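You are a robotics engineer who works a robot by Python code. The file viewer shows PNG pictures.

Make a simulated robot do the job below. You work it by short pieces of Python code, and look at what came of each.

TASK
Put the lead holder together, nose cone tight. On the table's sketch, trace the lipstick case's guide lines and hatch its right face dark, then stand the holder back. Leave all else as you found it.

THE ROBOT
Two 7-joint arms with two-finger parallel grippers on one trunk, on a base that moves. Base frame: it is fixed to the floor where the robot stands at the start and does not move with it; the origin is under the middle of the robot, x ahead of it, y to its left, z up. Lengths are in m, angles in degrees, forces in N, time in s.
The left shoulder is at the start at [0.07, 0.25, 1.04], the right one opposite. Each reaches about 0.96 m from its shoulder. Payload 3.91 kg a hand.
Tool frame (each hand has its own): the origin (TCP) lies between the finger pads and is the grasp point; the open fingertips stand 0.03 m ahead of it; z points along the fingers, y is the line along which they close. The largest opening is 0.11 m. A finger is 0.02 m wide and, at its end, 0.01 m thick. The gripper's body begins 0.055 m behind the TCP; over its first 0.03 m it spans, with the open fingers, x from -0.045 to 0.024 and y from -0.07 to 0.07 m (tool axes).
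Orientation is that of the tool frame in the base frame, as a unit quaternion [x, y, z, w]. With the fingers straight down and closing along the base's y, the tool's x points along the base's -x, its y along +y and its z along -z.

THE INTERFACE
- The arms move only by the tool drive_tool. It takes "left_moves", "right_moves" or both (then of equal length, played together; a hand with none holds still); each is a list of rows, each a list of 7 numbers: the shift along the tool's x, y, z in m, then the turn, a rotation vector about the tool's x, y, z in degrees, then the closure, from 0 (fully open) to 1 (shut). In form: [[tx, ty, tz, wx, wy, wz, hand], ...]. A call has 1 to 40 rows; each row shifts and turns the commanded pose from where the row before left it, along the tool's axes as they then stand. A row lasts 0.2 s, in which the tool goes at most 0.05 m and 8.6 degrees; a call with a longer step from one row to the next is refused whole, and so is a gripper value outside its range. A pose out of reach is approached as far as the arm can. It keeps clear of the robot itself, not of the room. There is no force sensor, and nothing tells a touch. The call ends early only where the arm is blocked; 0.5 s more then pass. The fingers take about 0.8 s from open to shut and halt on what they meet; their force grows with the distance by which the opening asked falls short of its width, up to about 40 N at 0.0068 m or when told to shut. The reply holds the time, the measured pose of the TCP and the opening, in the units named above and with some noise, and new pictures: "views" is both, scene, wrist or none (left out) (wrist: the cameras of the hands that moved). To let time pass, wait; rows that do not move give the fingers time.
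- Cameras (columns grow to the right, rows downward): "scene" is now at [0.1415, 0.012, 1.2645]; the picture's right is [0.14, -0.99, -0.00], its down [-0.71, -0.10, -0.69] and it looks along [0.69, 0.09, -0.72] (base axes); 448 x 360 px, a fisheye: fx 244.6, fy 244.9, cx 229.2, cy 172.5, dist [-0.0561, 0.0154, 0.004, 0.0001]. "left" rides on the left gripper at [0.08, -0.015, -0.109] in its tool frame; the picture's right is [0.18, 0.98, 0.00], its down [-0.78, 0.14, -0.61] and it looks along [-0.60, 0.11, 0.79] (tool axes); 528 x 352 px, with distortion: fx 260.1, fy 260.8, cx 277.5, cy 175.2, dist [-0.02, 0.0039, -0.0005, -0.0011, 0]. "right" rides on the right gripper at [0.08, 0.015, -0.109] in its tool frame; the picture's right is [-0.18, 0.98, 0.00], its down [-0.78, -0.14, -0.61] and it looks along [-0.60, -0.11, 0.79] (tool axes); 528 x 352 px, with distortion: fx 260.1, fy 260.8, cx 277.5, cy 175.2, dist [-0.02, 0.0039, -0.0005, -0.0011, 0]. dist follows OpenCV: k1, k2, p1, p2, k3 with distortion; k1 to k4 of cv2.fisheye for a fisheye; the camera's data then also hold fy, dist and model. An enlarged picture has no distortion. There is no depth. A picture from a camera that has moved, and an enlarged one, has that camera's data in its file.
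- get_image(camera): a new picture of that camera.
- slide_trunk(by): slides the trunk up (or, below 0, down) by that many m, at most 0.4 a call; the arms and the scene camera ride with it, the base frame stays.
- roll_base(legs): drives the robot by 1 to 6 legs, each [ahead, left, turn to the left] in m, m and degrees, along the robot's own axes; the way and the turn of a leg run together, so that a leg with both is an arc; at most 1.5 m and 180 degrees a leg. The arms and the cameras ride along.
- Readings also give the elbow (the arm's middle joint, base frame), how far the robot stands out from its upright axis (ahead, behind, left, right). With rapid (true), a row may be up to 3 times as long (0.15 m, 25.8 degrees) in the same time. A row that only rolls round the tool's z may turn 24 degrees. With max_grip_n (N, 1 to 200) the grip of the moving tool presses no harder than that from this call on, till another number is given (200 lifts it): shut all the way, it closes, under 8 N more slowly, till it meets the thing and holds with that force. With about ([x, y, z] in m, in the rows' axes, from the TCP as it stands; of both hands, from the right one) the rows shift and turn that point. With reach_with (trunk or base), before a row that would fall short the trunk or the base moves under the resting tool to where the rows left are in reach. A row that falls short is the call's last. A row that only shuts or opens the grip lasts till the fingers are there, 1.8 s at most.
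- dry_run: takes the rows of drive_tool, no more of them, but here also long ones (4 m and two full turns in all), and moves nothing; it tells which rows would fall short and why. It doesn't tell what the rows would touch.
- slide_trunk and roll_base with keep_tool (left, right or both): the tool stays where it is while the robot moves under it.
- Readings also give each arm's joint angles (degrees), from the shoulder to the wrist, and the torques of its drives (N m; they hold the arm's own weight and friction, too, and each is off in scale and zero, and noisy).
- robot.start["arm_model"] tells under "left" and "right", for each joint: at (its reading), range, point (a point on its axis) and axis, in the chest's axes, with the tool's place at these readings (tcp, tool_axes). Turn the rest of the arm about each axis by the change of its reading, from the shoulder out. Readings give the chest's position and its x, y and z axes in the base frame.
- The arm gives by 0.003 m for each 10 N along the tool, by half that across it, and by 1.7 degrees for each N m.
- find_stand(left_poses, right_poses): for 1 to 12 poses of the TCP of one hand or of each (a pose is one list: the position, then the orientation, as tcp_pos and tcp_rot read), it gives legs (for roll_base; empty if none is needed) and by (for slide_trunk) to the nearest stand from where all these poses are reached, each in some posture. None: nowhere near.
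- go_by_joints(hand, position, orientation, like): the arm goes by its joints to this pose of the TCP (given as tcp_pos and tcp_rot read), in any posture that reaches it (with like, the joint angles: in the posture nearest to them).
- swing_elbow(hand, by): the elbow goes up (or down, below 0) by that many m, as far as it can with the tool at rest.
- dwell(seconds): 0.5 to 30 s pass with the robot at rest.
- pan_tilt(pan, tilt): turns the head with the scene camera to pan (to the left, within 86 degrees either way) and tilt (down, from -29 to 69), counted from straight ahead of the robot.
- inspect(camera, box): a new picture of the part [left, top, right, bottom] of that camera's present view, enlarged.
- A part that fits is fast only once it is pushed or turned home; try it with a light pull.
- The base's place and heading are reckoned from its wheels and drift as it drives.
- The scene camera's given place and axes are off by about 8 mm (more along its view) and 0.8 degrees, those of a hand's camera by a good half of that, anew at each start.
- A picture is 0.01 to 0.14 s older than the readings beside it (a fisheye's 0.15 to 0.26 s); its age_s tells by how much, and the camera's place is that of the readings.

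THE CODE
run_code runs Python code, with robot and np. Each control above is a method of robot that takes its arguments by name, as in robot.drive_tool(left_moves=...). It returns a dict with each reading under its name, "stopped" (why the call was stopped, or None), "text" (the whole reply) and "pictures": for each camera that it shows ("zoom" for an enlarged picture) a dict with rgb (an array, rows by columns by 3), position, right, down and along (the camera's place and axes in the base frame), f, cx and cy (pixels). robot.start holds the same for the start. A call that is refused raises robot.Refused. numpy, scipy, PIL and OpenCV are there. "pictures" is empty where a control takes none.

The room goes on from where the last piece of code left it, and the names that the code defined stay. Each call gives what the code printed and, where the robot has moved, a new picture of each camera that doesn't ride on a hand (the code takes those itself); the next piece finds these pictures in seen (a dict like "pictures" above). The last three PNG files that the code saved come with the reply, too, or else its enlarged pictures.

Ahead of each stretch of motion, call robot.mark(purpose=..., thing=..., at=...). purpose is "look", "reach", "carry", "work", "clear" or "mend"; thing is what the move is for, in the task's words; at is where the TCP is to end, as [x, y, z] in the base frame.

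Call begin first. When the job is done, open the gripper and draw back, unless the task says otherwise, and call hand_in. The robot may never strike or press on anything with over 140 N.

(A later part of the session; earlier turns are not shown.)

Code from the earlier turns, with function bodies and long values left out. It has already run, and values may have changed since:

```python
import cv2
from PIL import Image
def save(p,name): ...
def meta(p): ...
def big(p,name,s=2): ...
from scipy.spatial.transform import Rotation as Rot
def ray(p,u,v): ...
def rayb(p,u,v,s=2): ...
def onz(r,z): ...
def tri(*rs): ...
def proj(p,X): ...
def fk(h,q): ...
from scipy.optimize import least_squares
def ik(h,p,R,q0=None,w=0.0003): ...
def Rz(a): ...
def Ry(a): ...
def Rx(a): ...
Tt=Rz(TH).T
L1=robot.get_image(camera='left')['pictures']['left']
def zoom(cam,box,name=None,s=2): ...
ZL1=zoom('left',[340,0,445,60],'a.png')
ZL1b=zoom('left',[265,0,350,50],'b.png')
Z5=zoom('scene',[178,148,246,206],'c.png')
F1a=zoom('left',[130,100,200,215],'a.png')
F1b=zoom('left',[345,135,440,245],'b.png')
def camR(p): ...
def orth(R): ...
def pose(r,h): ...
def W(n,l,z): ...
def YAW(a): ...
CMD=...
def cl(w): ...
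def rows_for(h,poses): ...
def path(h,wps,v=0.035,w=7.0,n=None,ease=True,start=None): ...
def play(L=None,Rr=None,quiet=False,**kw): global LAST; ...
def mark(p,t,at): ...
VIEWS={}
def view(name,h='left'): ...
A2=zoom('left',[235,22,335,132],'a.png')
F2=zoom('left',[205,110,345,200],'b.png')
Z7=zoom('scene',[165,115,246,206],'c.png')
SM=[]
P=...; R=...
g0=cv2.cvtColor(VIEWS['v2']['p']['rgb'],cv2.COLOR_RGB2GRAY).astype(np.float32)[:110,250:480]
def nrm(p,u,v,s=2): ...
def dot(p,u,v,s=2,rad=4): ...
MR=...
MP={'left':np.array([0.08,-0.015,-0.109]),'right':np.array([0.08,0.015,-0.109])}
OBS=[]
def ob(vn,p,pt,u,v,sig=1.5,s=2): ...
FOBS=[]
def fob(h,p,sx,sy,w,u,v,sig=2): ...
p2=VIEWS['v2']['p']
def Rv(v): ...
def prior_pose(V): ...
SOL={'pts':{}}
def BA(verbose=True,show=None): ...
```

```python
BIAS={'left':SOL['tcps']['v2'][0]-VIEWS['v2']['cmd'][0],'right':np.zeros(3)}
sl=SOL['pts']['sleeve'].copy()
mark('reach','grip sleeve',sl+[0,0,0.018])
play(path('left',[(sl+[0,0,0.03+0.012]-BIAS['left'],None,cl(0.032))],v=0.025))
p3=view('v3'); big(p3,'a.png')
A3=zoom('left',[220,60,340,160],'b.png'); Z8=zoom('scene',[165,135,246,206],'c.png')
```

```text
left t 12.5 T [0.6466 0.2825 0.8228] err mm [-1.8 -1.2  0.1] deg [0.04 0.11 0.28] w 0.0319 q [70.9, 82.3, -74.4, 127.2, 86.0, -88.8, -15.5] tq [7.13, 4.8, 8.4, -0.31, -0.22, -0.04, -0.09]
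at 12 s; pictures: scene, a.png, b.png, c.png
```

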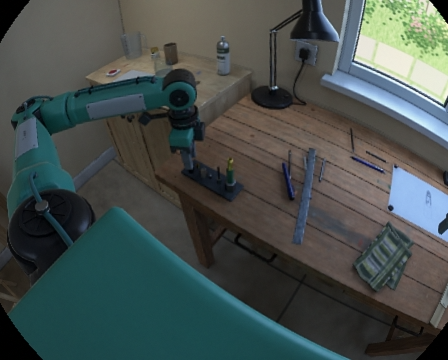

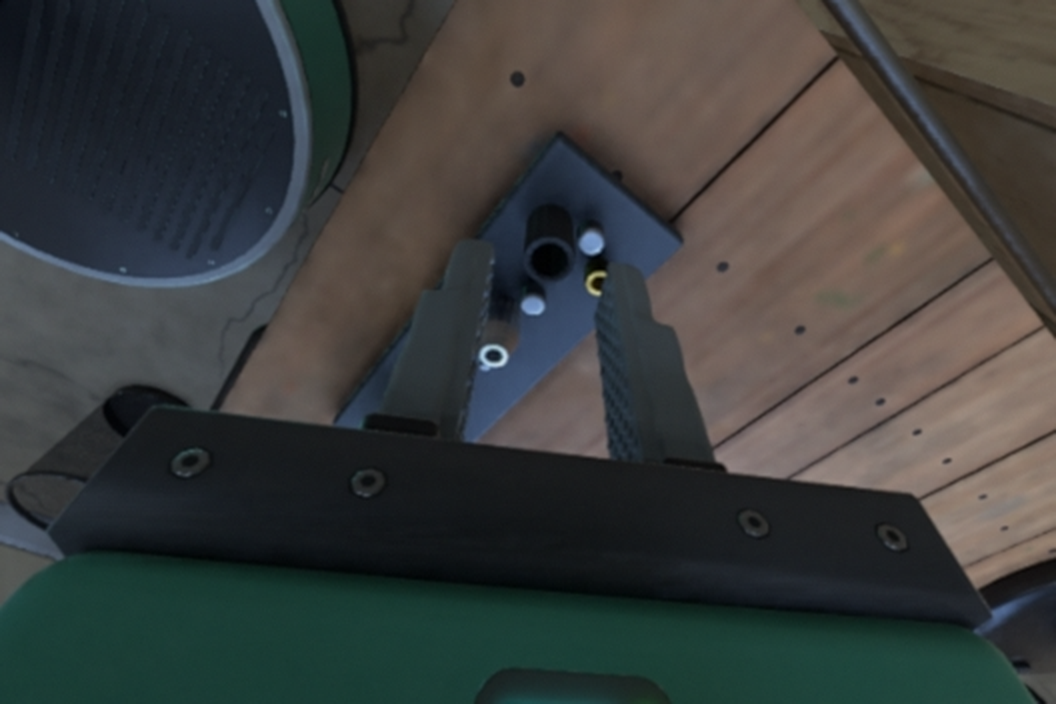

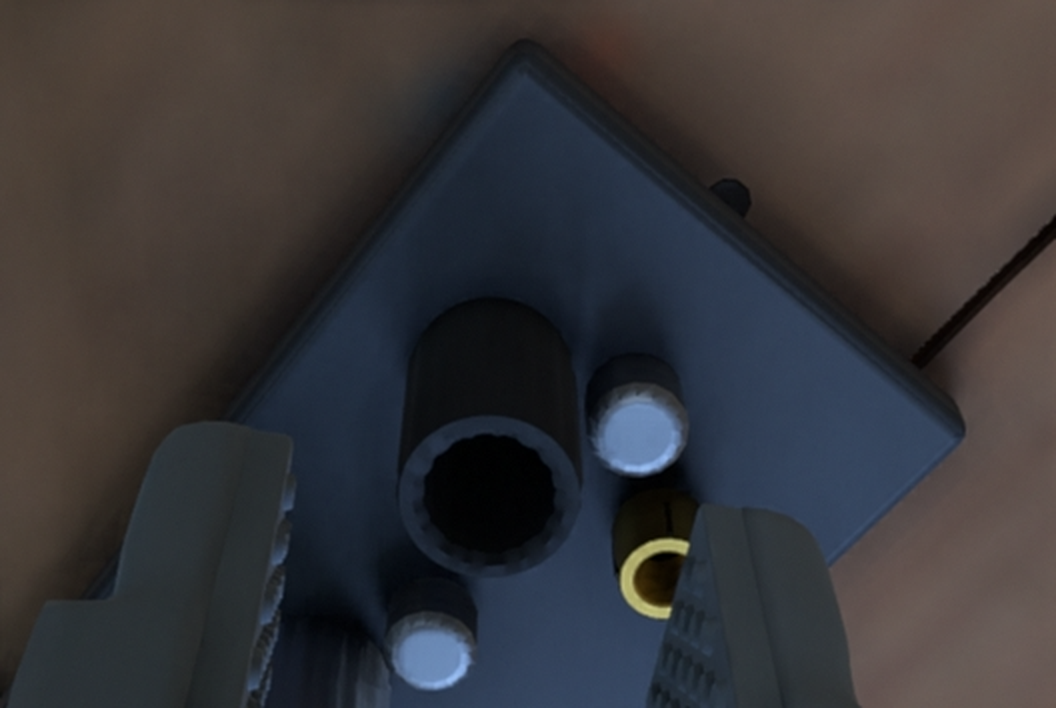

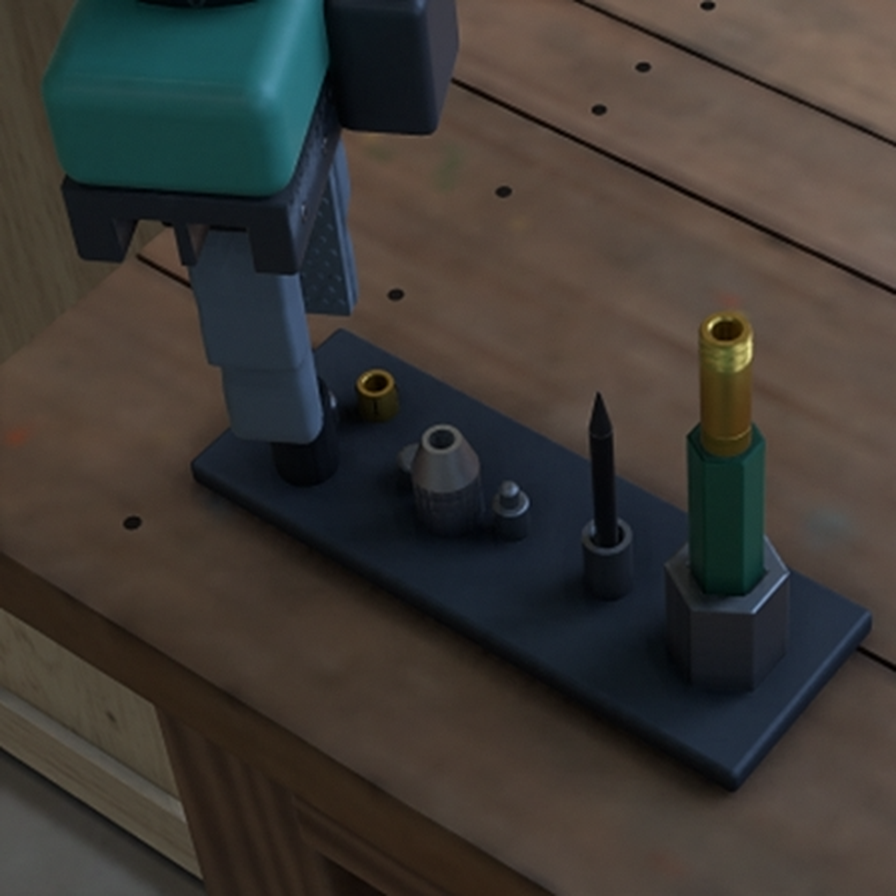

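```python
def camfix(vn,p):
    """picture dict with the fitted (or prior+mount) camera pose"""
    V=VIEWS[vn];h=V['h']
    if vn in SOL['cams']: P,R=SOL['cams'][vn]
    else:
        P,R=prior_pose(V)
        if h=='scene': P,R=P+R@SOL['m'][h][:3],R@Rv(SOL['m'][h][3:])
        else: P,R=P+R@SOL['mn'][h][0],R@SOL['mn'][h][1]
    q=dict(p); q.update(position=P,right=R[:,0],down=R[:,1],along=R[:,2]); return q
def toolcam(h,p):
    P,R=SOL['mn'][h]; q=dict(p); q.update(position=P,right=R[:,0],down=R[:,1],along=R[:,2]); return q
def nails(vn,p,names=None,rad=5,sig=0.5):
    q=camfix(vn,p); out=[]
    g=cv2.cvtColor(p['rgb'],cv2.COLOR_RGB2GRAY).astype(float)
    for n,X in SOL['pts'].items():
        if n[0]!='N' or (names and n not in names): continue
        if (X-q['position'])@q['along']<0.05: continue
        u,v=proj(q,X)[0]
        if not(rad+2<u<g.shape[1]-rad-2 and rad+2<v<g.shape[0]-rad-2): continue
        try: uu,vv=dot(p,u,v,1,rad)
        except Exception: continue
        x0,y0=int(round(uu)),int(round(vv)); w=g[y0-rad:y0+rad+1,x0-rad:x0+rad+1]
        if w.shape!=(2*rad+1,2*rad+1): continue
        rim=np.r_[w[0],w[-1],w[:,0],w[:,-1]]; con=np.median(rim)-w[rad,rad]; rgb=np.median(p['rgb'][y0-rad:y0+rad+1,x0-rad:x0+rad+1].reshape(-1,3),0)
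        if con>12 and rim.std()<0.2*con and rgb[0]>rgb[2] and np.hypot(uu-u,vv-v)<rad: ob(vn,p,n,uu,vv,sig/2,1); out.append((n,round(uu-u,1),round(vv-v,1)))
    print(vn,out)
VIEWS['s3']=dict(p=Z8,h='scene')
nails('v3',p3); nails('s3',Z8,rad=7)
for n,uv in dict(sleeve=(489,494),post3=(638,430),post2=(431,652)).items(): ob('v3',A3,n,*uv)
ob('v3',p3,'cone',493.5,355.5,1)
for n,uv in dict(tube=(726,326),leadtip=(599,393),cone=(441,438),collet=(376,381)).items(): ob('s3',Z8,n,*uv)
fob('left',A3,1,-1,0.0319,295,436);fob('left',A3,1,1,0.0319,701,504)
BA()
def totool(vn,X):
    P,R=SOL['tcps'][vn]; return R.T@(X-P)
print('sleeve in tool',totool('v3',SOL['pts']['sleeve']))
def diam(vn,p,a,b,z): q=camfix(vn,p); return round(float(np.linalg.norm(onz(rayb(q,*a),z)-onz(rayb(q,*b),z)))*1000,2)
Z=lambda n:SOL['pts'][n][2]
print('sleeve od',diam('v3',A3,(398,494),(581,494),Z('sleeve')),'id',diam('v3',A3,(424,494),(555,494),Z('sleeve')))
print('collet top od',diam('v2',A2,(548,438),(613,438),Z('collet')),'id',diam('v2',A2,(560,438),(602,438),Z('collet')))
print('cone top od',diam('v2',A2,(288,611),(356,611),Z('cone')),'id',diam('v2',A2,(300,611),(345,611),Z('cone')),'body',diam('v2',A2,(272,570),(385,570),Z('cone')-0.012))
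print('tube od',diam('v1',ZL1b,(408,84),(598,84),Z('tube')),'id',diam('v1',ZL1b,(450,84),(556,84),Z('tube')),'cham',diam('v1',ZL1b,(440,84),(568,84),Z('tube')))
print('lead',diam('v1',ZL1b,(880,110),(956,110),Z('leadtip')-0.01))
def zat(vn,p,u,v,X):
    o,d=rayb(camfix(vn,p),u,v); t=((X-o)[:2]@d[:2])/(d[:2]@d[:2]); return o+t*d
for n,uv,pt in [('green top',(684,341),'tube'),('hex top',(686,503),'tube'),('hex bottom',(686,598),'tube'),('cup top',(541,457),'leadtip'),('lead shoulder',(533,332),'leadtip'),('cone shoulder',(346,378),'cone'),('cone bottom',(350,428),'cone'),('sleeve bottom',(176,370),'sleeve'),('collet bottom',(265,304),'collet')]: print(n,Tt@zat('s1',Z5,*uv,SOL['pts'][pt]))
```

```text
v3 [('N0', np.float64(1.0), np.float64(0.1)), ('N1', np.float64(0.6), np.float64(-0.2)), ('N2', np.float64(0.5), np.float64(-0.2)), ('N3', np.float64(0.5), np.float64(-0.3)), ('N4', np.float64(0.5), np.float64(-0.3)), ('N5', np.float64(0.4), np.float64(-0.3)), ('N6', np.float64(0.6), np.float64(-0.3)), ('N7', np.float64(0.5), np.float64(-0.3))]
s3 [('N0', np.float64(0.7), np.float64(0.2)), ('N1', np.float64(1.1), np.float64(-0.0)), ('N2', np.float64(1.2), np.float64(-0.1)), ('N3', np.float64(1.4), np.float64(-0.1)), ('N4', np.float64(1.3), np.float64(-0.2))]
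cost 14.5 n 113
left [-0.71  3.35  5.1 ] [-0.06 -0.45 -0.03] sd [0.53 0.44 0.6 ] [0.14 0.17 0.12]
right [-0.  0.  0.] [-0.  0. -0.] sd [4. 4. 4.] [0.46 0.46 0.46]
scene [-5.11 -1.08  6.56] [-0.91 -0.67 -1.04] sd [2.07 3.   2.76] [0.25 0.21 0.21]
ex [ 0.7473 -0.0001  0.0007 -0.      0.0003 -0.    ] [0.0014 0.0001 0.0001 0.0003 0.0005 0.001 ]
v1 dv [ 0.  -0.3 -0.2] [-0.01 -0.03  0.05] vs cmd [-1.4  0.5  0.6] [0.06 0.05 0.04]
v2 dv [0.1 0.4 0. ] [ 0.01 -0.03 -0.04] vs cmd [-2.   0.3  1.5] [-0.   -0.1   0.27]
v3 dv [-0.2 -0.2  0.2] [ 0.    0.03 -0.02] vs cmd [-1.5 -1.2  0.5] [-0.02  0.11  0.23]
collet [0.6716 0.2815 0.7656]
cone [0.6549 0.2434 0.7843]
leadtip [0.661  0.1978 0.8244]
post2 [0.66   0.258  0.7635]
post3 [0.6594 0.291  0.7632]
sleeve [0.6466 0.2837 0.7813]
tube [0.6613 0.1628 0.8672]
big []
f [ 0.3 -0.5  0.7  0.7  0.6  0.2 -0.7  0.6 -0.   0.2  0.1  0.1  0.2 -2.
 -0.5  0.5 -0.2 -0.4]
sleeve in tool [0.0012 0.0005 0.0419]
sleeve od 16.27 id 11.65
collet top od 9.48 id 6.13
cone top od 9.79 id 6.48 body 16.86
tube od 10.66 id 5.95 cham 7.18
lead 5.34
green top [0.6615 0.1625 0.8322]
hex top [0.6618 0.1621 0.7856]
hex bottom [0.6618 0.162  0.7555]
cup top [0.6613 0.1974 0.7746]
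lead shoulder [0.661  0.1977 0.8117]
cone shoulder [0.6552 0.243  0.7729]
cone bottom [0.6549 0.2433 0.7572]
sleeve bottom [0.6462 0.2841 0.7559]
collet bottom [0.6716 0.2815 0.7558]
at 12 s; pictures: none, as the robot has not moved
```

```python
def tmove(h,d,g=None,v=0.02,n=None,**kw):
    P,R,_=CMD[h]; return path(h,[(P+R@np.array(d,float),None,g)],v=v,n=n)
def hold(h,g,n=1,start=None):
    P,R,_=start or CMD[h]; return [(P,R,g)]*n
ps=tmove('left',[0.0012,0.0005,0.0249],cl(0.027),v=0.01)
play(ps)
play(hold('left',1.0),max_grip_n=25)
p4=view('v4'); A4=zoom('left',[225,95,325,175],'a.png'); Z9=zoom('scene',[170,150,230,200],'b.png')
```

```text
left t 14.2 T [0.6468 0.2833 0.8005] err mm [-1.4 -1.6  2.7] deg [ 0.22 -0.08  0.28] w 0.0271 q [68.4, 82.2, -75.8, 126.8, 83.2, -85.9, -15.6] tq [7.81, 5.69, 8.34, 0.19, 0.0, -0.14, -0.1]
left t 15.0 T [0.6462 0.284  0.7996] err mm [-2.  -0.9  1.8] deg [0.19 0.18 0.28] w 0.0156 q [68.4, 82.2, -75.8, 126.7, 83.4, -86.1, -15.7] tq [7.45, 5.08, 7.85, 1.18, -0.01, 0.02, -0.02]
at 15 s; pictures: scene, a.png, b.png
```

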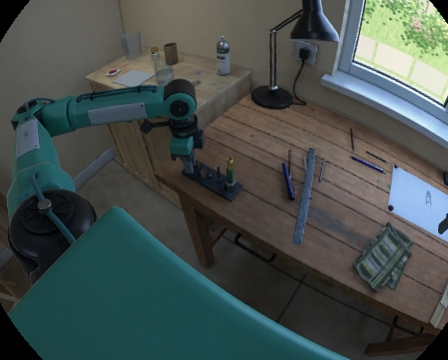

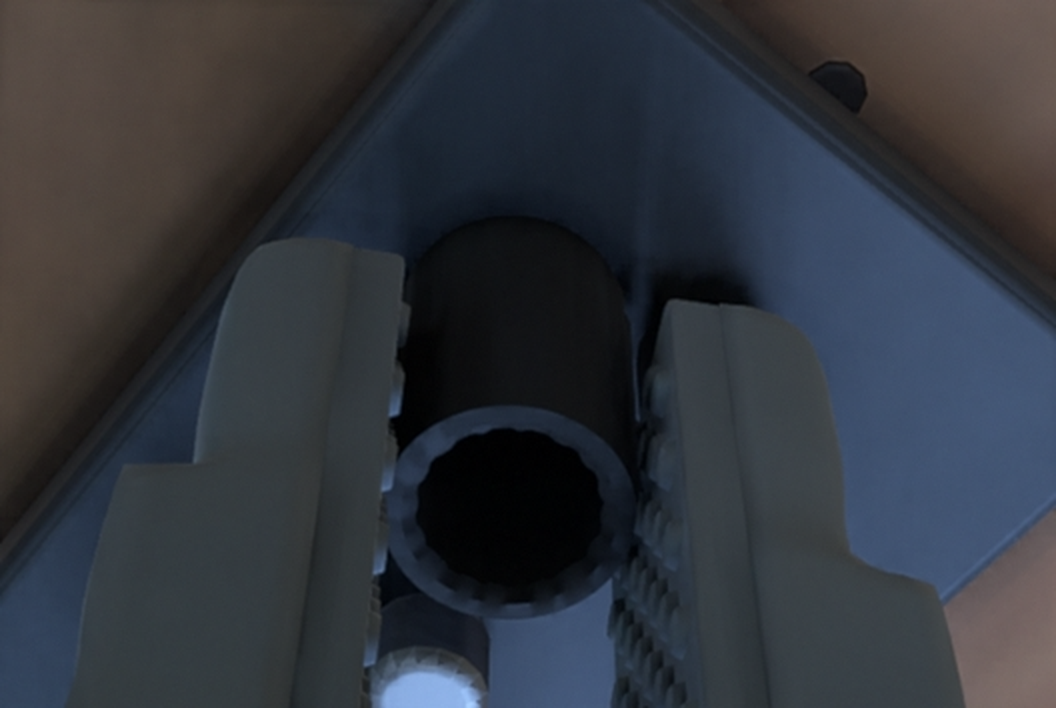

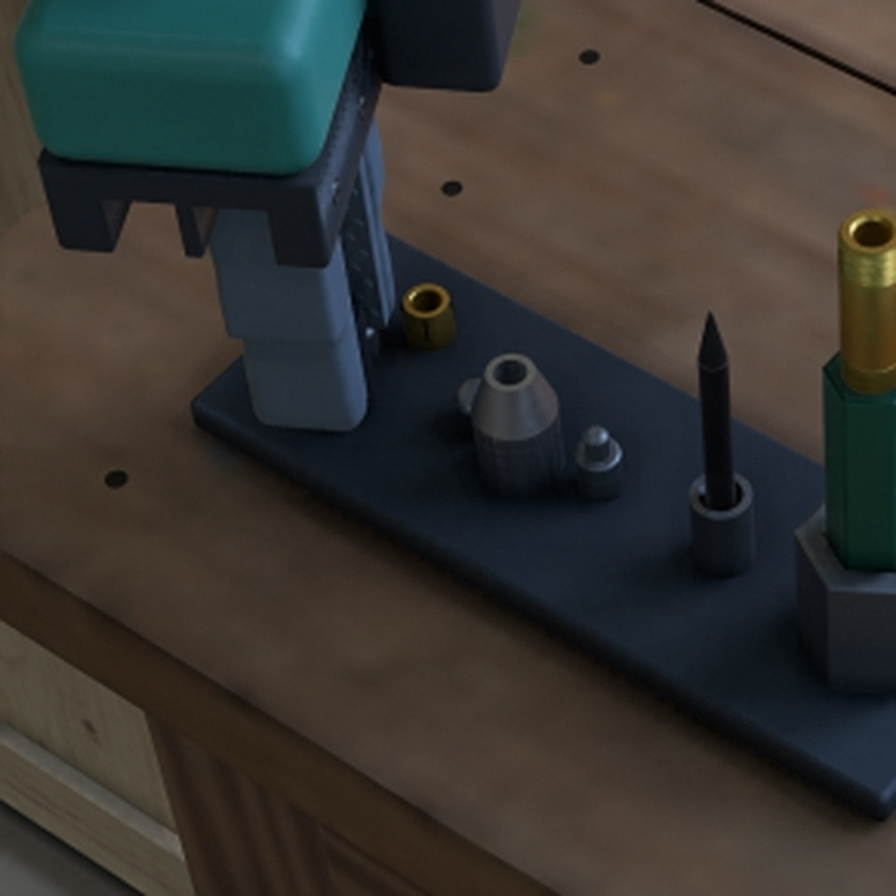

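```python
from scipy.ndimage import map_coordinates, gaussian_filter
def circ(C,r,a=None,ax=np.eye(3)):
    a=np.linspace(0,2*np.pi,72,endpoint=False) if a is None else a
    return C+r*(np.outer(np.cos(a),ax[:,0])+np.outer(np.sin(a),ax[:,1]))
def ringfit(q,C,r,win=0.0007,arc=None,sign=0,fixr=False):
    img=gaussian_filter(q['rgb'].astype(float),(0.8,0.8,0)); C=np.array(C,float)
    a=np.radians(np.arange(0,360,5) if arc is None else np.arange(arc[0],arc[1],4))
    for it in range(3):
        t=np.linspace(-win,win,41); E=[];wt=[]
        for an in a:
            e=np.array([np.cos(an),np.sin(an),0]); uv=proj(q,C+np.outer(r+t,e))
            pr=np.stack([map_coordinates(img[...,k],[uv[:,1],uv[:,0]],order=3,prefilter=False,mode='nearest') for k in range(3)],1)
            g=np.gradient(pr,axis=0); s=np.linalg.norm(g,axis=1) if sign==0 else sign*g.sum(1)
            i=np.argmax(s)
            if 0<i<40: E.append(C+(r+t[i])*e); wt.append(1)
        E=np.array(E)
        f=lambda x:(np.linalg.norm(E[:,:2]-x[:2],axis=1)-(r if fixr else x[2]))/0.00006
        s=least_squares(f,np.r_[C[:2],r],loss='cauchy',x_scale=1e-4); C[:2]=s.x[:2]; r=r if fixr else s.x[2]; win=max(win*0.6,0.0003)
    return C,r,round(float((np.abs(s.fun)<1.5).sum()/len(a)),2)
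def overlay(q,curves,name,s=2,gain=1.0):
    im=np.array(Image.fromarray(np.clip(255*(q['rgb']/255.)**(1/gain),0,255).astype(np.uint8)).resize((q['rgb'].shape[1]*s,q['rgb'].shape[0]*s),Image.LANCZOS))
    cols=[(255,0,0),(0,255,0),(0,200,255),(255,0,255),(255,255,0),(255,255,255)]
    for i,c in enumerate(curves):
        for u,v in (proj(q,c)+.5)*s-.5: cv2.circle(im,(int(round(u)),int(round(v))),1,cols[i%6],-1)
    Image.fromarray(im).save(name)
nails('v4',p4); ob('v4',A4,'sleeveG',511,511,50)
OBS.pop()
BA(show=['tube'])
zs=totool('v4',SOL['pts']['sleeve']); print(zs)
qt=toolcam('left',A4); C,r_,ok=ringfit(qt,onz(rayb(qt,511,511),zs[2]),0.0081); print(C,r_,ok); HS=C.copy()
overlay(qt,[circ(C,r_),circ(C+[0,0,0.026],r_)],'a.png',gain=1.8)
tube=SOL['pts']['tube']
BIAS['left']=np.mean([SOL['tcps'][v][0]-VIEWS[v]['cmd'][0] for v in('v2','v3','v4')],0)
Rt=YAW(45); bot=HS+[0,0,0.026]; Pt=tube+[0,0,0.008]-Rt@bot-BIAS['left']
mark('carry','grip sleeve',tube-Rt@bot+[0,0,-0.035])
P0=CMD['left'][0]
ps=path('left',[(P0+[0,0,0.03],None,None),(P0*0.75+Pt*0.25+[0,0,0.075],YAW(100),None),(P0*0.35+Pt*0.65+[0,0,0.052],YAW(65),None),(Pt+[0,0,0.008],Rt,None),(Pt,Rt,None)],v=0.025)
print(len(ps),robot.dry_run(left_moves=rows_for('left',ps))['text'])
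play(ps)
p5=view('v5'); A5=zoom('left',[235,95,315,165],'b.png'); Z10=zoom('scene',[212,135,248,180],'c.png')
```

```text
v4 [('N0', np.float64(0.7), np.float64(-0.9)), ('N1', np.float64(1.2), np.float64(-0.1)), ('N2', np.float64(1.1), np.float64(-0.0)), ('N3', np.float64(1.0), np.float64(0.3)), ('N4', np.float64(1.0), np.float64(0.3)), ('N5', np.float64(1.2), np.float64(0.4)), ('N6', np.float64(1.1), np.float64(0.3)), ('N7', np.float64(0.9), np.float64(0.4))]
cost 15.9 n 129
left [-0.86  3.29  5.1 ] [-0.08 -0.4  -0.03] sd [0.51 0.39 0.6 ] [0.12 0.16 0.12]
right [-0. -0. -0.] [-0.  0.  0.] sd [4. 4. 4.] [0.46 0.46 0.46]
scene [-4.89 -0.92  6.91] [-0.88 -0.71 -0.98] sd [2.02 2.94 2.6 ] [0.24 0.2  0.21]
ex [ 0.7477 -0.0001  0.0007 -0.      0.0003 -0.    ] [0.0012 0.0001 0.0001 0.0003 0.0005 0.001 ]
v1 dv [ 0.1 -0.1 -0.1] [-0.   -0.03  0.05] vs cmd [-1.4  0.7  0.7] [0.07 0.05 0.04]
v2 dv [0.1 0.6 0.1] [ 0.02 -0.03 -0.05] vs cmd [-2.1  0.5  1.6] [ 0.   -0.1   0.25]
v3 dv [-0.2  0.   0.4] [ 0.01  0.03 -0.03] vs cmd [-1.6 -1.   0.7] [-0.02  0.11  0.21]
v4 dv [ 0.  -0.5 -0.4] [-0.01  0.02  0.02] vs cmd [-2.   0.2  1.8] [-0.03  0.17  0.24]
tube [0.6613 0.163  0.8672]
big []
f [ 0.2 -0.4  0.7  0.7  0.6  0.1 -0.7  0.5  0.   0.2  0.1  0.1  0.2 -2.
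 -0.4  0.5 -0.3 -0.4]
[-0.0011 -0.0003  0.018 ]
[-0.0007  0.      0.018 ] 0.008092298140363597 0.86
16 every row is in reach
left t 18.8 T [0.662  0.1637 0.9207] err mm [-1.6  0.1  2.9] deg [ 0.01  0.41 -0.21] w 0.0156 q [84.5, 63.3, -70.1, 128.5, 97.7, -103.3, -69.7] tq [10.41, 1.88, 8.39, -1.73, -0.15, -0.02, -0.07]
at 19 s; pictures: scene, a.png, b.png, c.png
```

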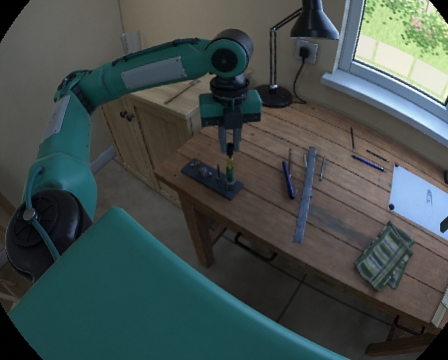

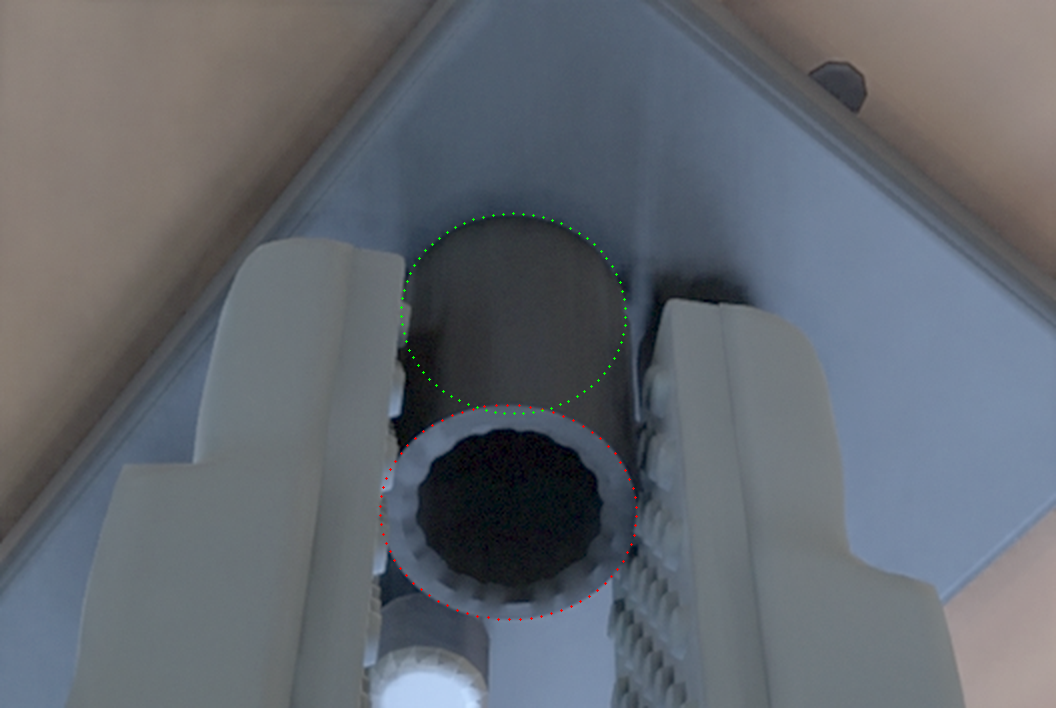

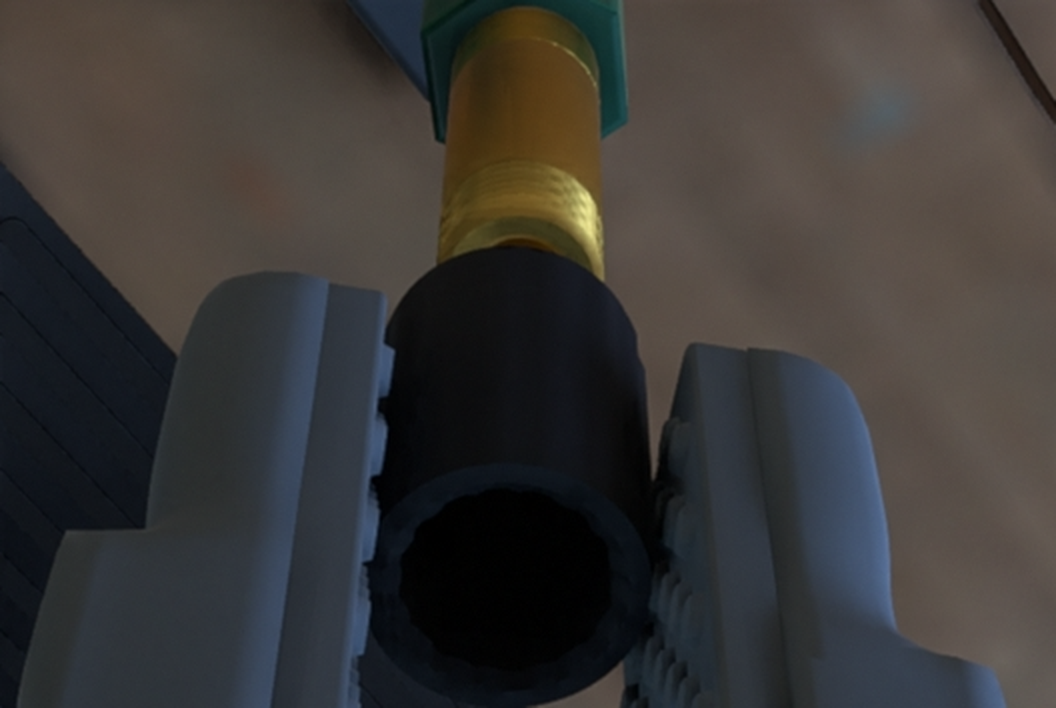

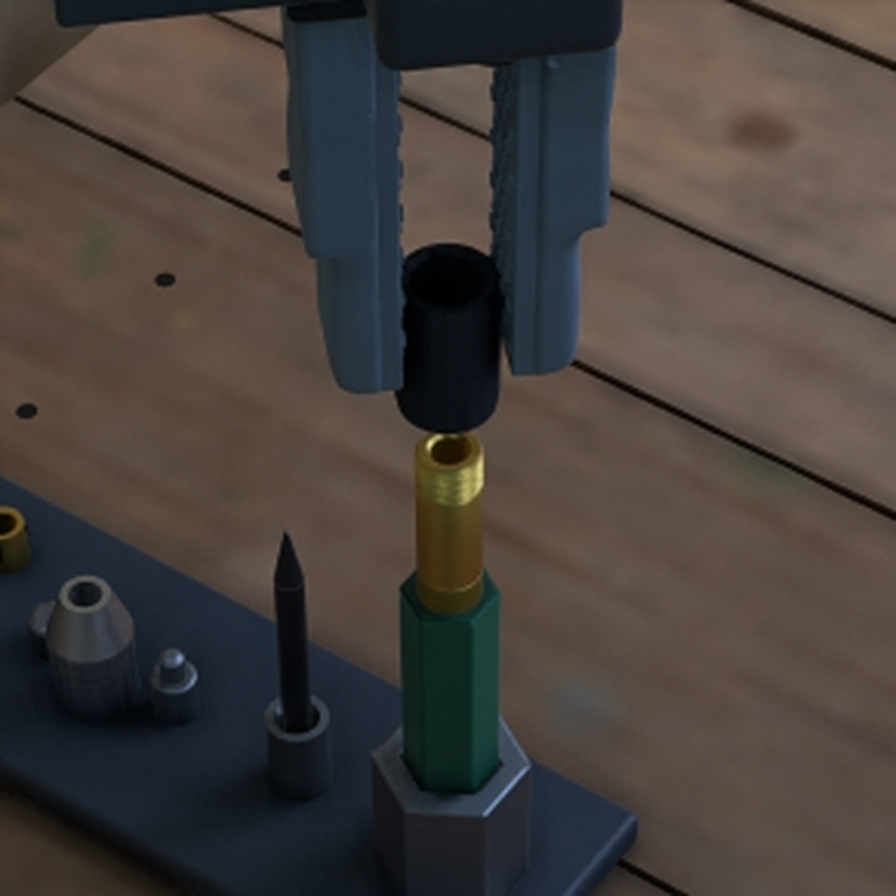

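```python
def addscene(vn):
    p=zoom('scene',[165,135,246,206]); VIEWS[vn]=dict(p=p,h='scene'); nails(vn,p,rad=7); return p
Z11=addscene('s5'); nails('v5',p5); nails('s5',Z10,rad=10)
for n,uv in dict(tube=(449,450),leadtip=(287,532),cone=(85,593)).items(): ob('s5',Z10,n,*uv)
A5w=zoom('left',[240,20,400,130],'c.png')
BA(show=['tube'])
tube=SOL['pts']['tube']; P,R=SOL['tcps']['v5']
print('tube in tool',totool('v5',tube),'sleeve',HS)
def cs(C,r): return circ(C,r)
top=P+R@HS; bot=P+R@(HS+[0,0,0.026])
overlay(camfix('v5',A5),[cs(top,.0081),cs(bot,.0081),cs(tube,.0054),cs(tube-[0,0,0.035],.0054)],'a.png',gain=1.6)
overlay(camfix('s5',Z10),[cs(top,.0081),cs(bot,.0081),cs(tube,.0054),cs(tube-[0,0,0.035],.0054)],'b.png',gain=1.6)
```

```text
s5 [('N0', np.float64(0.9), np.float64(-0.1)), ('N1', np.float64(1.1), np.float64(-0.1)), ('N2', np.float64(1.1), np.float64(-0.2))]
v5 []
s5 [('N2', np.float64(1.2), np.float64(-0.2))]
cost 18.4 n 143
left [-0.83  3.32  5.1 ] [-0.07 -0.41 -0.03] sd [0.5  0.39 0.6 ] [0.12 0.16 0.12]
right [-0. -0. -0.] [ 0.  0. -0.] sd [4. 4. 4.] [0.46 0.46 0.46]
scene [-4.99 -0.78  7.  ] [-0.88 -0.71 -0.98] sd [2.   2.82 2.56] [0.23 0.2  0.2 ]
ex [ 0.7476 -0.0001  0.0007 -0.      0.0003 -0.    ] [0.0012 0.0001 0.0001 0.0003 0.0005 0.001 ]
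v1 dv [ 0.1 -0.1 -0.1] [-0.   -0.03  0.06] vs cmd [-1.4  0.7  0.7] [0.07 0.05 0.04]
v2 dv [0.1 0.6 0.2] [ 0.02 -0.03 -0.05] vs cmd [-2.   0.5  1.6] [ 0.   -0.1   0.25]
v3 dv [-0.2  0.   0.4] [ 0.01  0.03 -0.03] vs cmd [-1.6 -1.   0.7] [-0.02  0.1   0.21]
v4 dv [ 0.  -0.5 -0.4] [-0.01  0.02  0.02] vs cmd [-2.   0.2  1.8] [-0.03  0.17  0.24]
tube [0.6613 0.1631 0.8668]
big []
f [ 0.2 -0.5  0.7  0.7  0.6  0.1 -0.7  0.5 -0.   0.2  0.1  0.1  0.2 -2.
 -0.5  0.5 -0.3 -0.4]
Traceback (most recent call last):
  File "code21", line 7, in <module>
    tube=SOL['pts']['tube']; P,R=SOL['tcps']['v5']
                                 ~~~~~~~~~~~^^^^^^
KeyError: 'v5'
at 19 s; pictures: c.png
```

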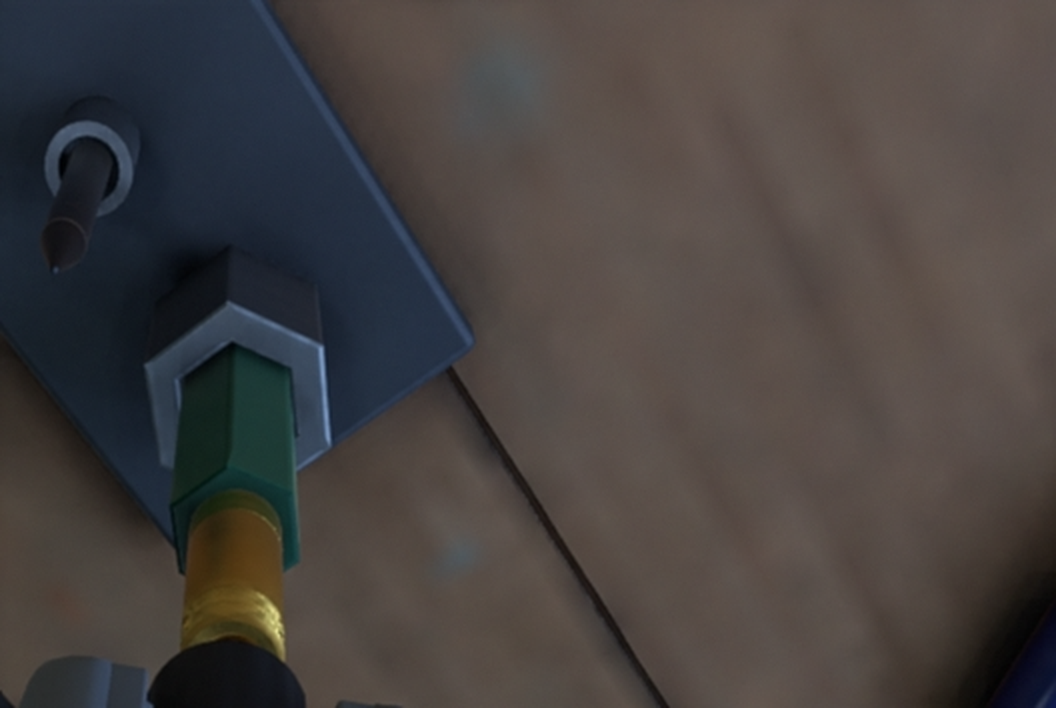

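```python
A5x=zoom('left',[170,0,290,80],'a.png'); Z12=zoom('scene',[212,160,248,204],'b.png'); big(p5,'c.png')
```

```text
at 19 s; pictures: a.png, b.png, c.png
```

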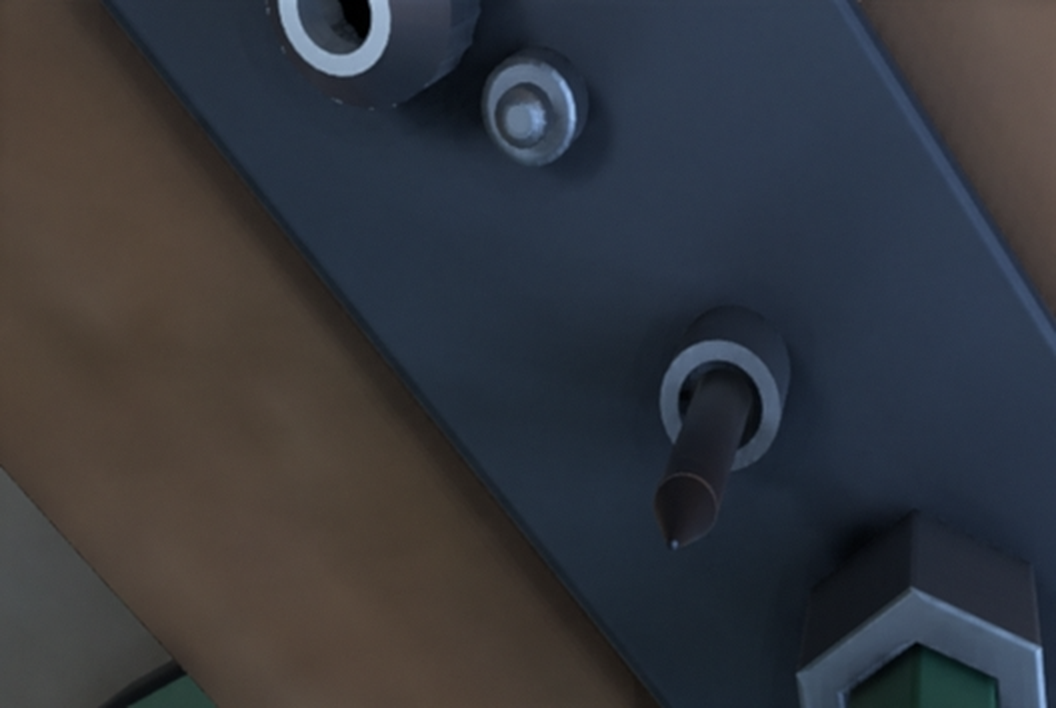

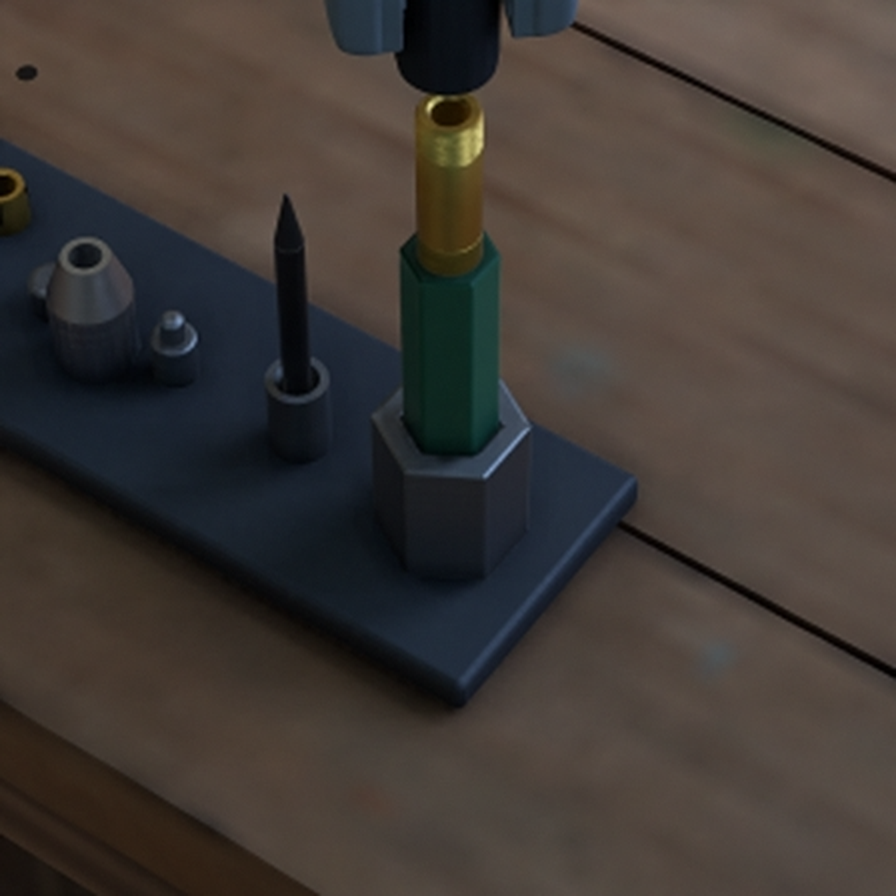

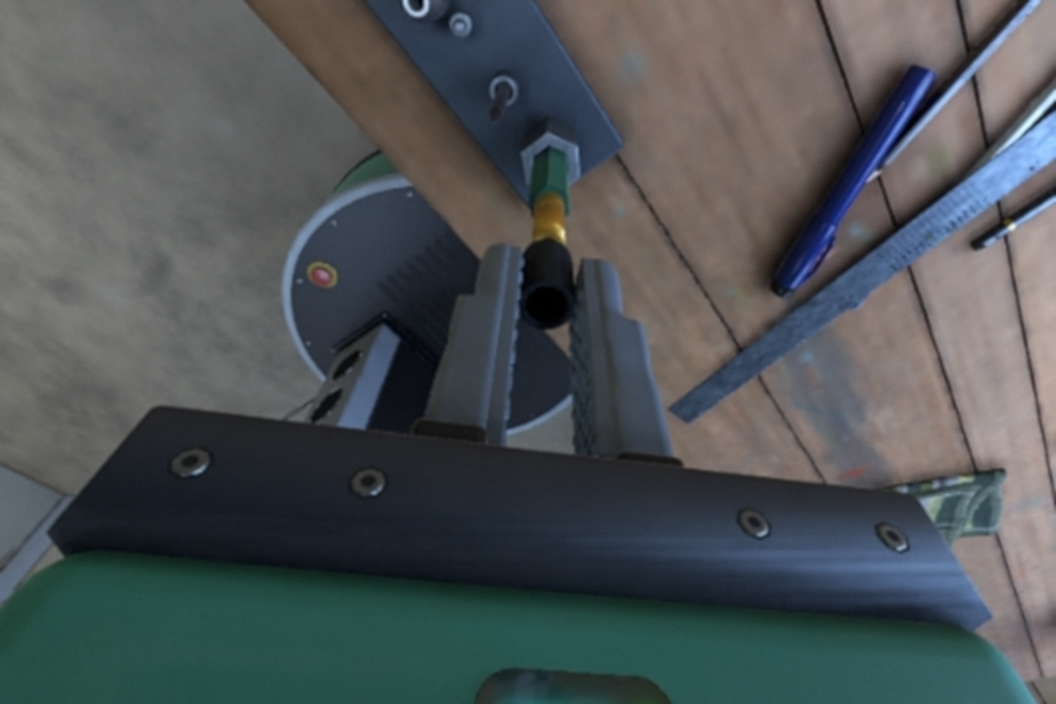

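```python
for n,uv in dict(leadtip=(674,546),post1=(520,116),cup=(720,405),H60=(913,587),H120=(797,673),H0=(1044,646)).items(): ob('v5',A5x,n,*uv)
ob('v5',A5x,'cone',335,10,3); ob('v5',A5w,'H300',331,446)
for n,uv in dict(post1=(172,318),cup=(297,378),H120=(371,419),H300=(532,429),H180=(402,475),H240=(486,479)).items(): ob('s5',Z12,n,*uv,sig=2)
ob('v1',ZL1,'post1',197,131,2.5); ob('v2',A2,'post1',296,667,2); ob('v1',ZL1b,'H0',369,212,3); ob('v1',ZL1b,'H300',229,70,3)
ob('v5',A5,'slv5',510,586,3); ob('s5',Z10,'slv5',451,276,2)
BA(show=['tube','slv5','cup','leadtip','H0','H60','H120','H300','cone','collet'])
tube=SOL['pts']['tube']; P,R=SOL['tcps']['v5']
print('tube in tool',totool('v5',tube),'sleeve',HS,totool('v5',SOL['pts']['slv5']))
top=P+R@HS; bot=P+R@(HS+[0,0,0.026])
overlay(camfix('v5',A5),[circ(top,.0081),circ(bot,.0081),circ(tube,.0054),circ(tube-[0,0,0.035],.0054)],'a.png',gain=1.6)
overlay(camfix('s5',Z10),[circ(top,.0081),circ(bot,.0081),circ(tube,.0054),circ(tube-[0,0,0.035],.0054)],'b.png',gain=1.6)
```

```text
cost 22.2 n 156
left [-0.93  3.08  4.91] [-0.16 -0.33 -0.04] sd [0.44 0.3  0.56] [0.08 0.12 0.11]
right [-0. -0.  0.] [-0. -0. -0.] sd [4. 4. 4.] [0.46 0.46 0.46]
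scene [-4.36 -0.05  7.96] [-0.8  -0.82 -0.9 ] sd [1.45 1.88 2.01] [0.15 0.14 0.14]
ex [ 0.7483 -0.0001  0.0008 -0.      0.0003  0.    ] [0.001  0.0001 0.0001 0.0003 0.0005 0.001 ]
v1 dv [ 0.1 -0.1 -0.1] [ 0.01 -0.04  0.06] vs cmd [-1.4  0.7  0.7] [0.08 0.04 0.04]
v2 dv [-0.1  0.4  0.1] [ 0.02 -0.02 -0.06] vs cmd [-2.2  0.3  1.6] [ 0.   -0.09  0.24]
v3 dv [-0.3  0.   0.5] [ 0.01  0.03 -0.04] vs cmd [-1.7 -1.   0.8] [-0.02  0.11  0.21]
v4 dv [-0.1 -0.5 -0.3] [-0.01  0.03  0.02] vs cmd [-2.   0.2  1.9] [-0.03  0.17  0.24]
v5 dv [ 0.4  0.1 -0.1] [-0.01 -0.02  0.01] vs cmd [-1.7  0.2  2.4] [-0.03  0.44 -0.1 ]
H0 [0.6762 0.1635 0.7874]
H120 [0.6538 0.1754 0.7864]
H300 [0.669  0.1508 0.7866]
H60 [0.677  0.1864 0.8352]
collet [0.6712 0.282  0.7664]
cone [0.6546 0.2438 0.7849]
cup [0.6607 0.1983 0.7751]
leadtip [0.6607 0.1981 0.8249]
slv5 [0.6621 0.1639 0.9032]
tube [0.6611 0.1633 0.8668]
big []
f [ 0.2 -0.3  0.7  0.9  0.4 -0.1 -0.8  0.5 -0.   0.2  0.2  0.   0.3 -1.9
 -0.5  0.6 -0.1 -0.4]
tube in tool [-0.0006  0.0001  0.0534] sleeve [-0.0007  0.      0.018 ] [0.0002 0.0002 0.017 ]
at 19 s; pictures: a.png, b.png
```

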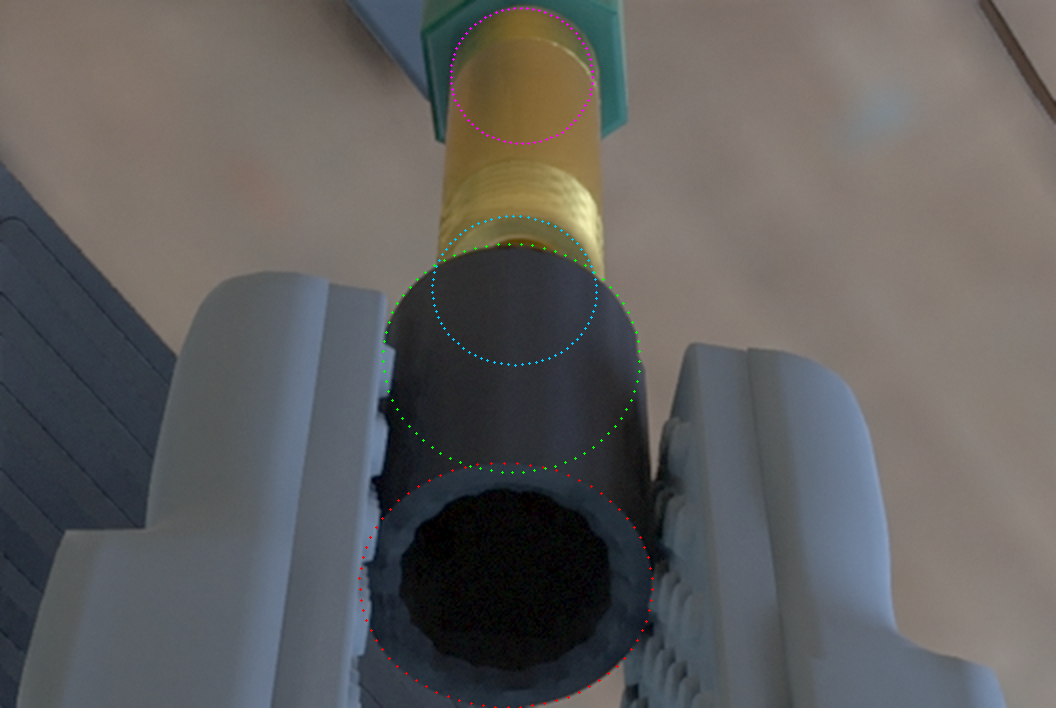

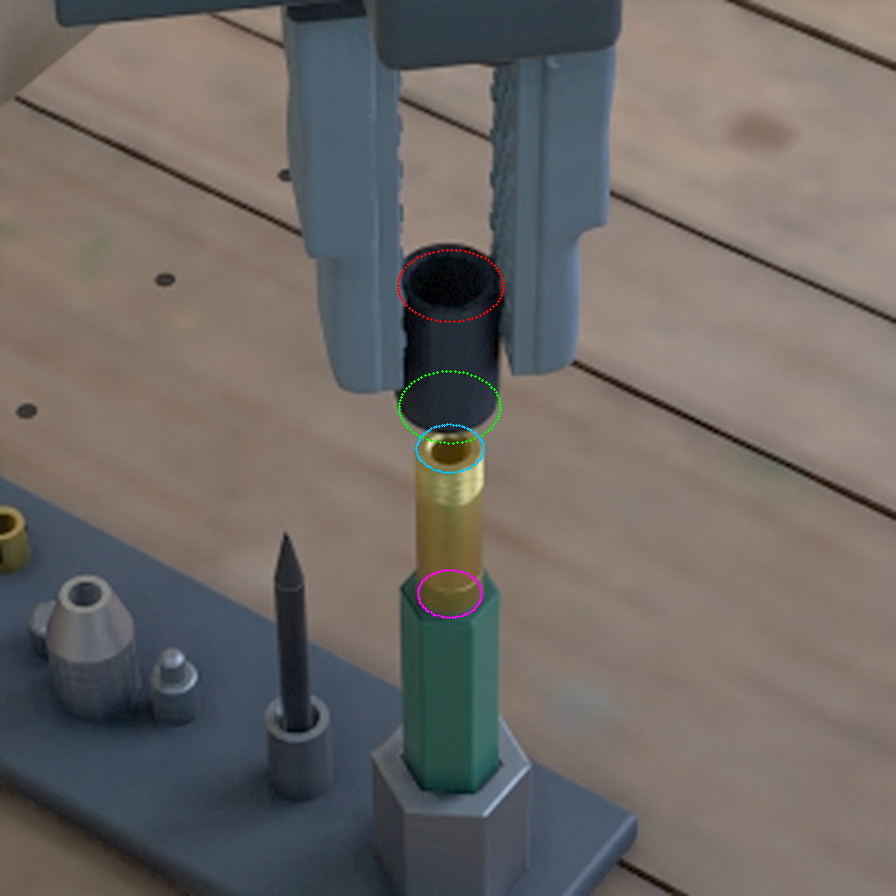

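```python
OBS[:]=[o for o in OBS if o[1]!='H60']
ob('v5',A5,'tube',521,291,2); ob('v5',A5,'slv5b',513,360,2); ob('s5',Z10,'slv5b',448,396,2)
ob('v5',A5,'tubeb',526,76,2); ob('s5',Z10,'tubeb',450,590,2)
OBS[:]=[o for o in OBS if not(o[0]=='s5' and o[1]=='slv5')]; ob('s5',Z10,'slv5',451,277,2)
BA(show=['tube','tubeb','slv5','slv5b'])
for n in ['tube','tubeb','slv5','slv5b']: print(n,totool('v5',SOL['pts'][n])*1000)
```

```text
cost 23.7 n 161
left [-1.14  2.94  4.88] [-0.21 -0.26 -0.06] sd [0.41 0.28 0.55] [0.08 0.11 0.11]
right [-0.  0.  0.] [0. 0. 0.] sd [4. 4. 4.] [0.46 0.46 0.46]
scene [-3.66  0.04  8.07] [-0.78 -0.88 -0.89] sd [1.35 1.8  1.94] [0.15 0.12 0.13]
ex [ 0.7484 -0.0001  0.0008 -0.      0.0003 -0.    ] [0.0009 0.0001 0.0001 0.0003 0.0005 0.001 ]
v1 dv [ 0.2 -0.2 -0. ] [ 0.01 -0.05  0.07] vs cmd [-1.2  0.6  0.7] [0.08 0.03 0.05]
v2 dv [-0.1  0.4  0.1] [ 0.01 -0.02 -0.06] vs cmd [-2.2  0.3  1.5] [-0.   -0.09  0.24]
v3 dv [-0.3  0.   0.5] [ 0.01  0.04 -0.04] vs cmd [-1.7 -1.   0.8] [-0.02  0.12  0.21]
v4 dv [-0.1 -0.4 -0.3] [-0.01  0.03  0.02] vs cmd [-2.1  0.3  2. ] [-0.03  0.18  0.24]
v5 dv [ 0.2  0.2 -0.2] [-0.02 -0.03 -0.  ] vs cmd [-1.8  0.3  2.3] [-0.03  0.43 -0.1 ]
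slv5 [0.6619 0.1639 0.9031]
slv5b [0.6617 0.1641 0.8777]
tube [0.6613 0.1632 0.8667]
tubeb [0.6615 0.1634 0.8322]
big []
f [ 0.1 -0.3  0.6  0.9  0.4 -0.1 -0.8  0.5  0.   0.3  0.2  0.   0.3 -1.9
 -0.4  0.6 -0.1 -0.4]
tube [-0.4874  0.4647 53.4694]
tubeb [-0.0226  0.6533 87.9386]
slv5 [ 0.1825  0.2094 17.066 ]
slv5b [ 0.2851  0.0525 42.4967]
at 19 s; pictures: none, as the robot has not moved
```

```python
def wmove(h,d,g=None,v=0.02,n=None,R=None):
    P,R0,_=CMD[h]; return path(h,[(P+np.array(d,float),R,g)],v=v,n=n)
d=SOL['pts']['tube']-SOL['pts']['slv5b']+[0,0,0.002]; print(Tt@d)
play(wmove('left',d,n=4))
p6=view('v6'); A6=zoom('left',[235,95,315,165],'a.png'); Z13=zoom('scene',[212,135,248,180],'b.png')
```

```text
[-0.0003 -0.0008 -0.009 ]
left t 19.8 T [0.662  0.161  0.9112] err mm [-1.3 -1.8  2.4] deg [ 0.01  0.41 -0.21] w 0.0156 q [83.6, 63.3, -70.5, 128.9, 96.7, -102.6, -69.5] tq [10.64, 1.48, 8.14, -2.16, -0.23, -0.05, -0.08]
at 20 s; pictures: scene, a.png, b.png
```

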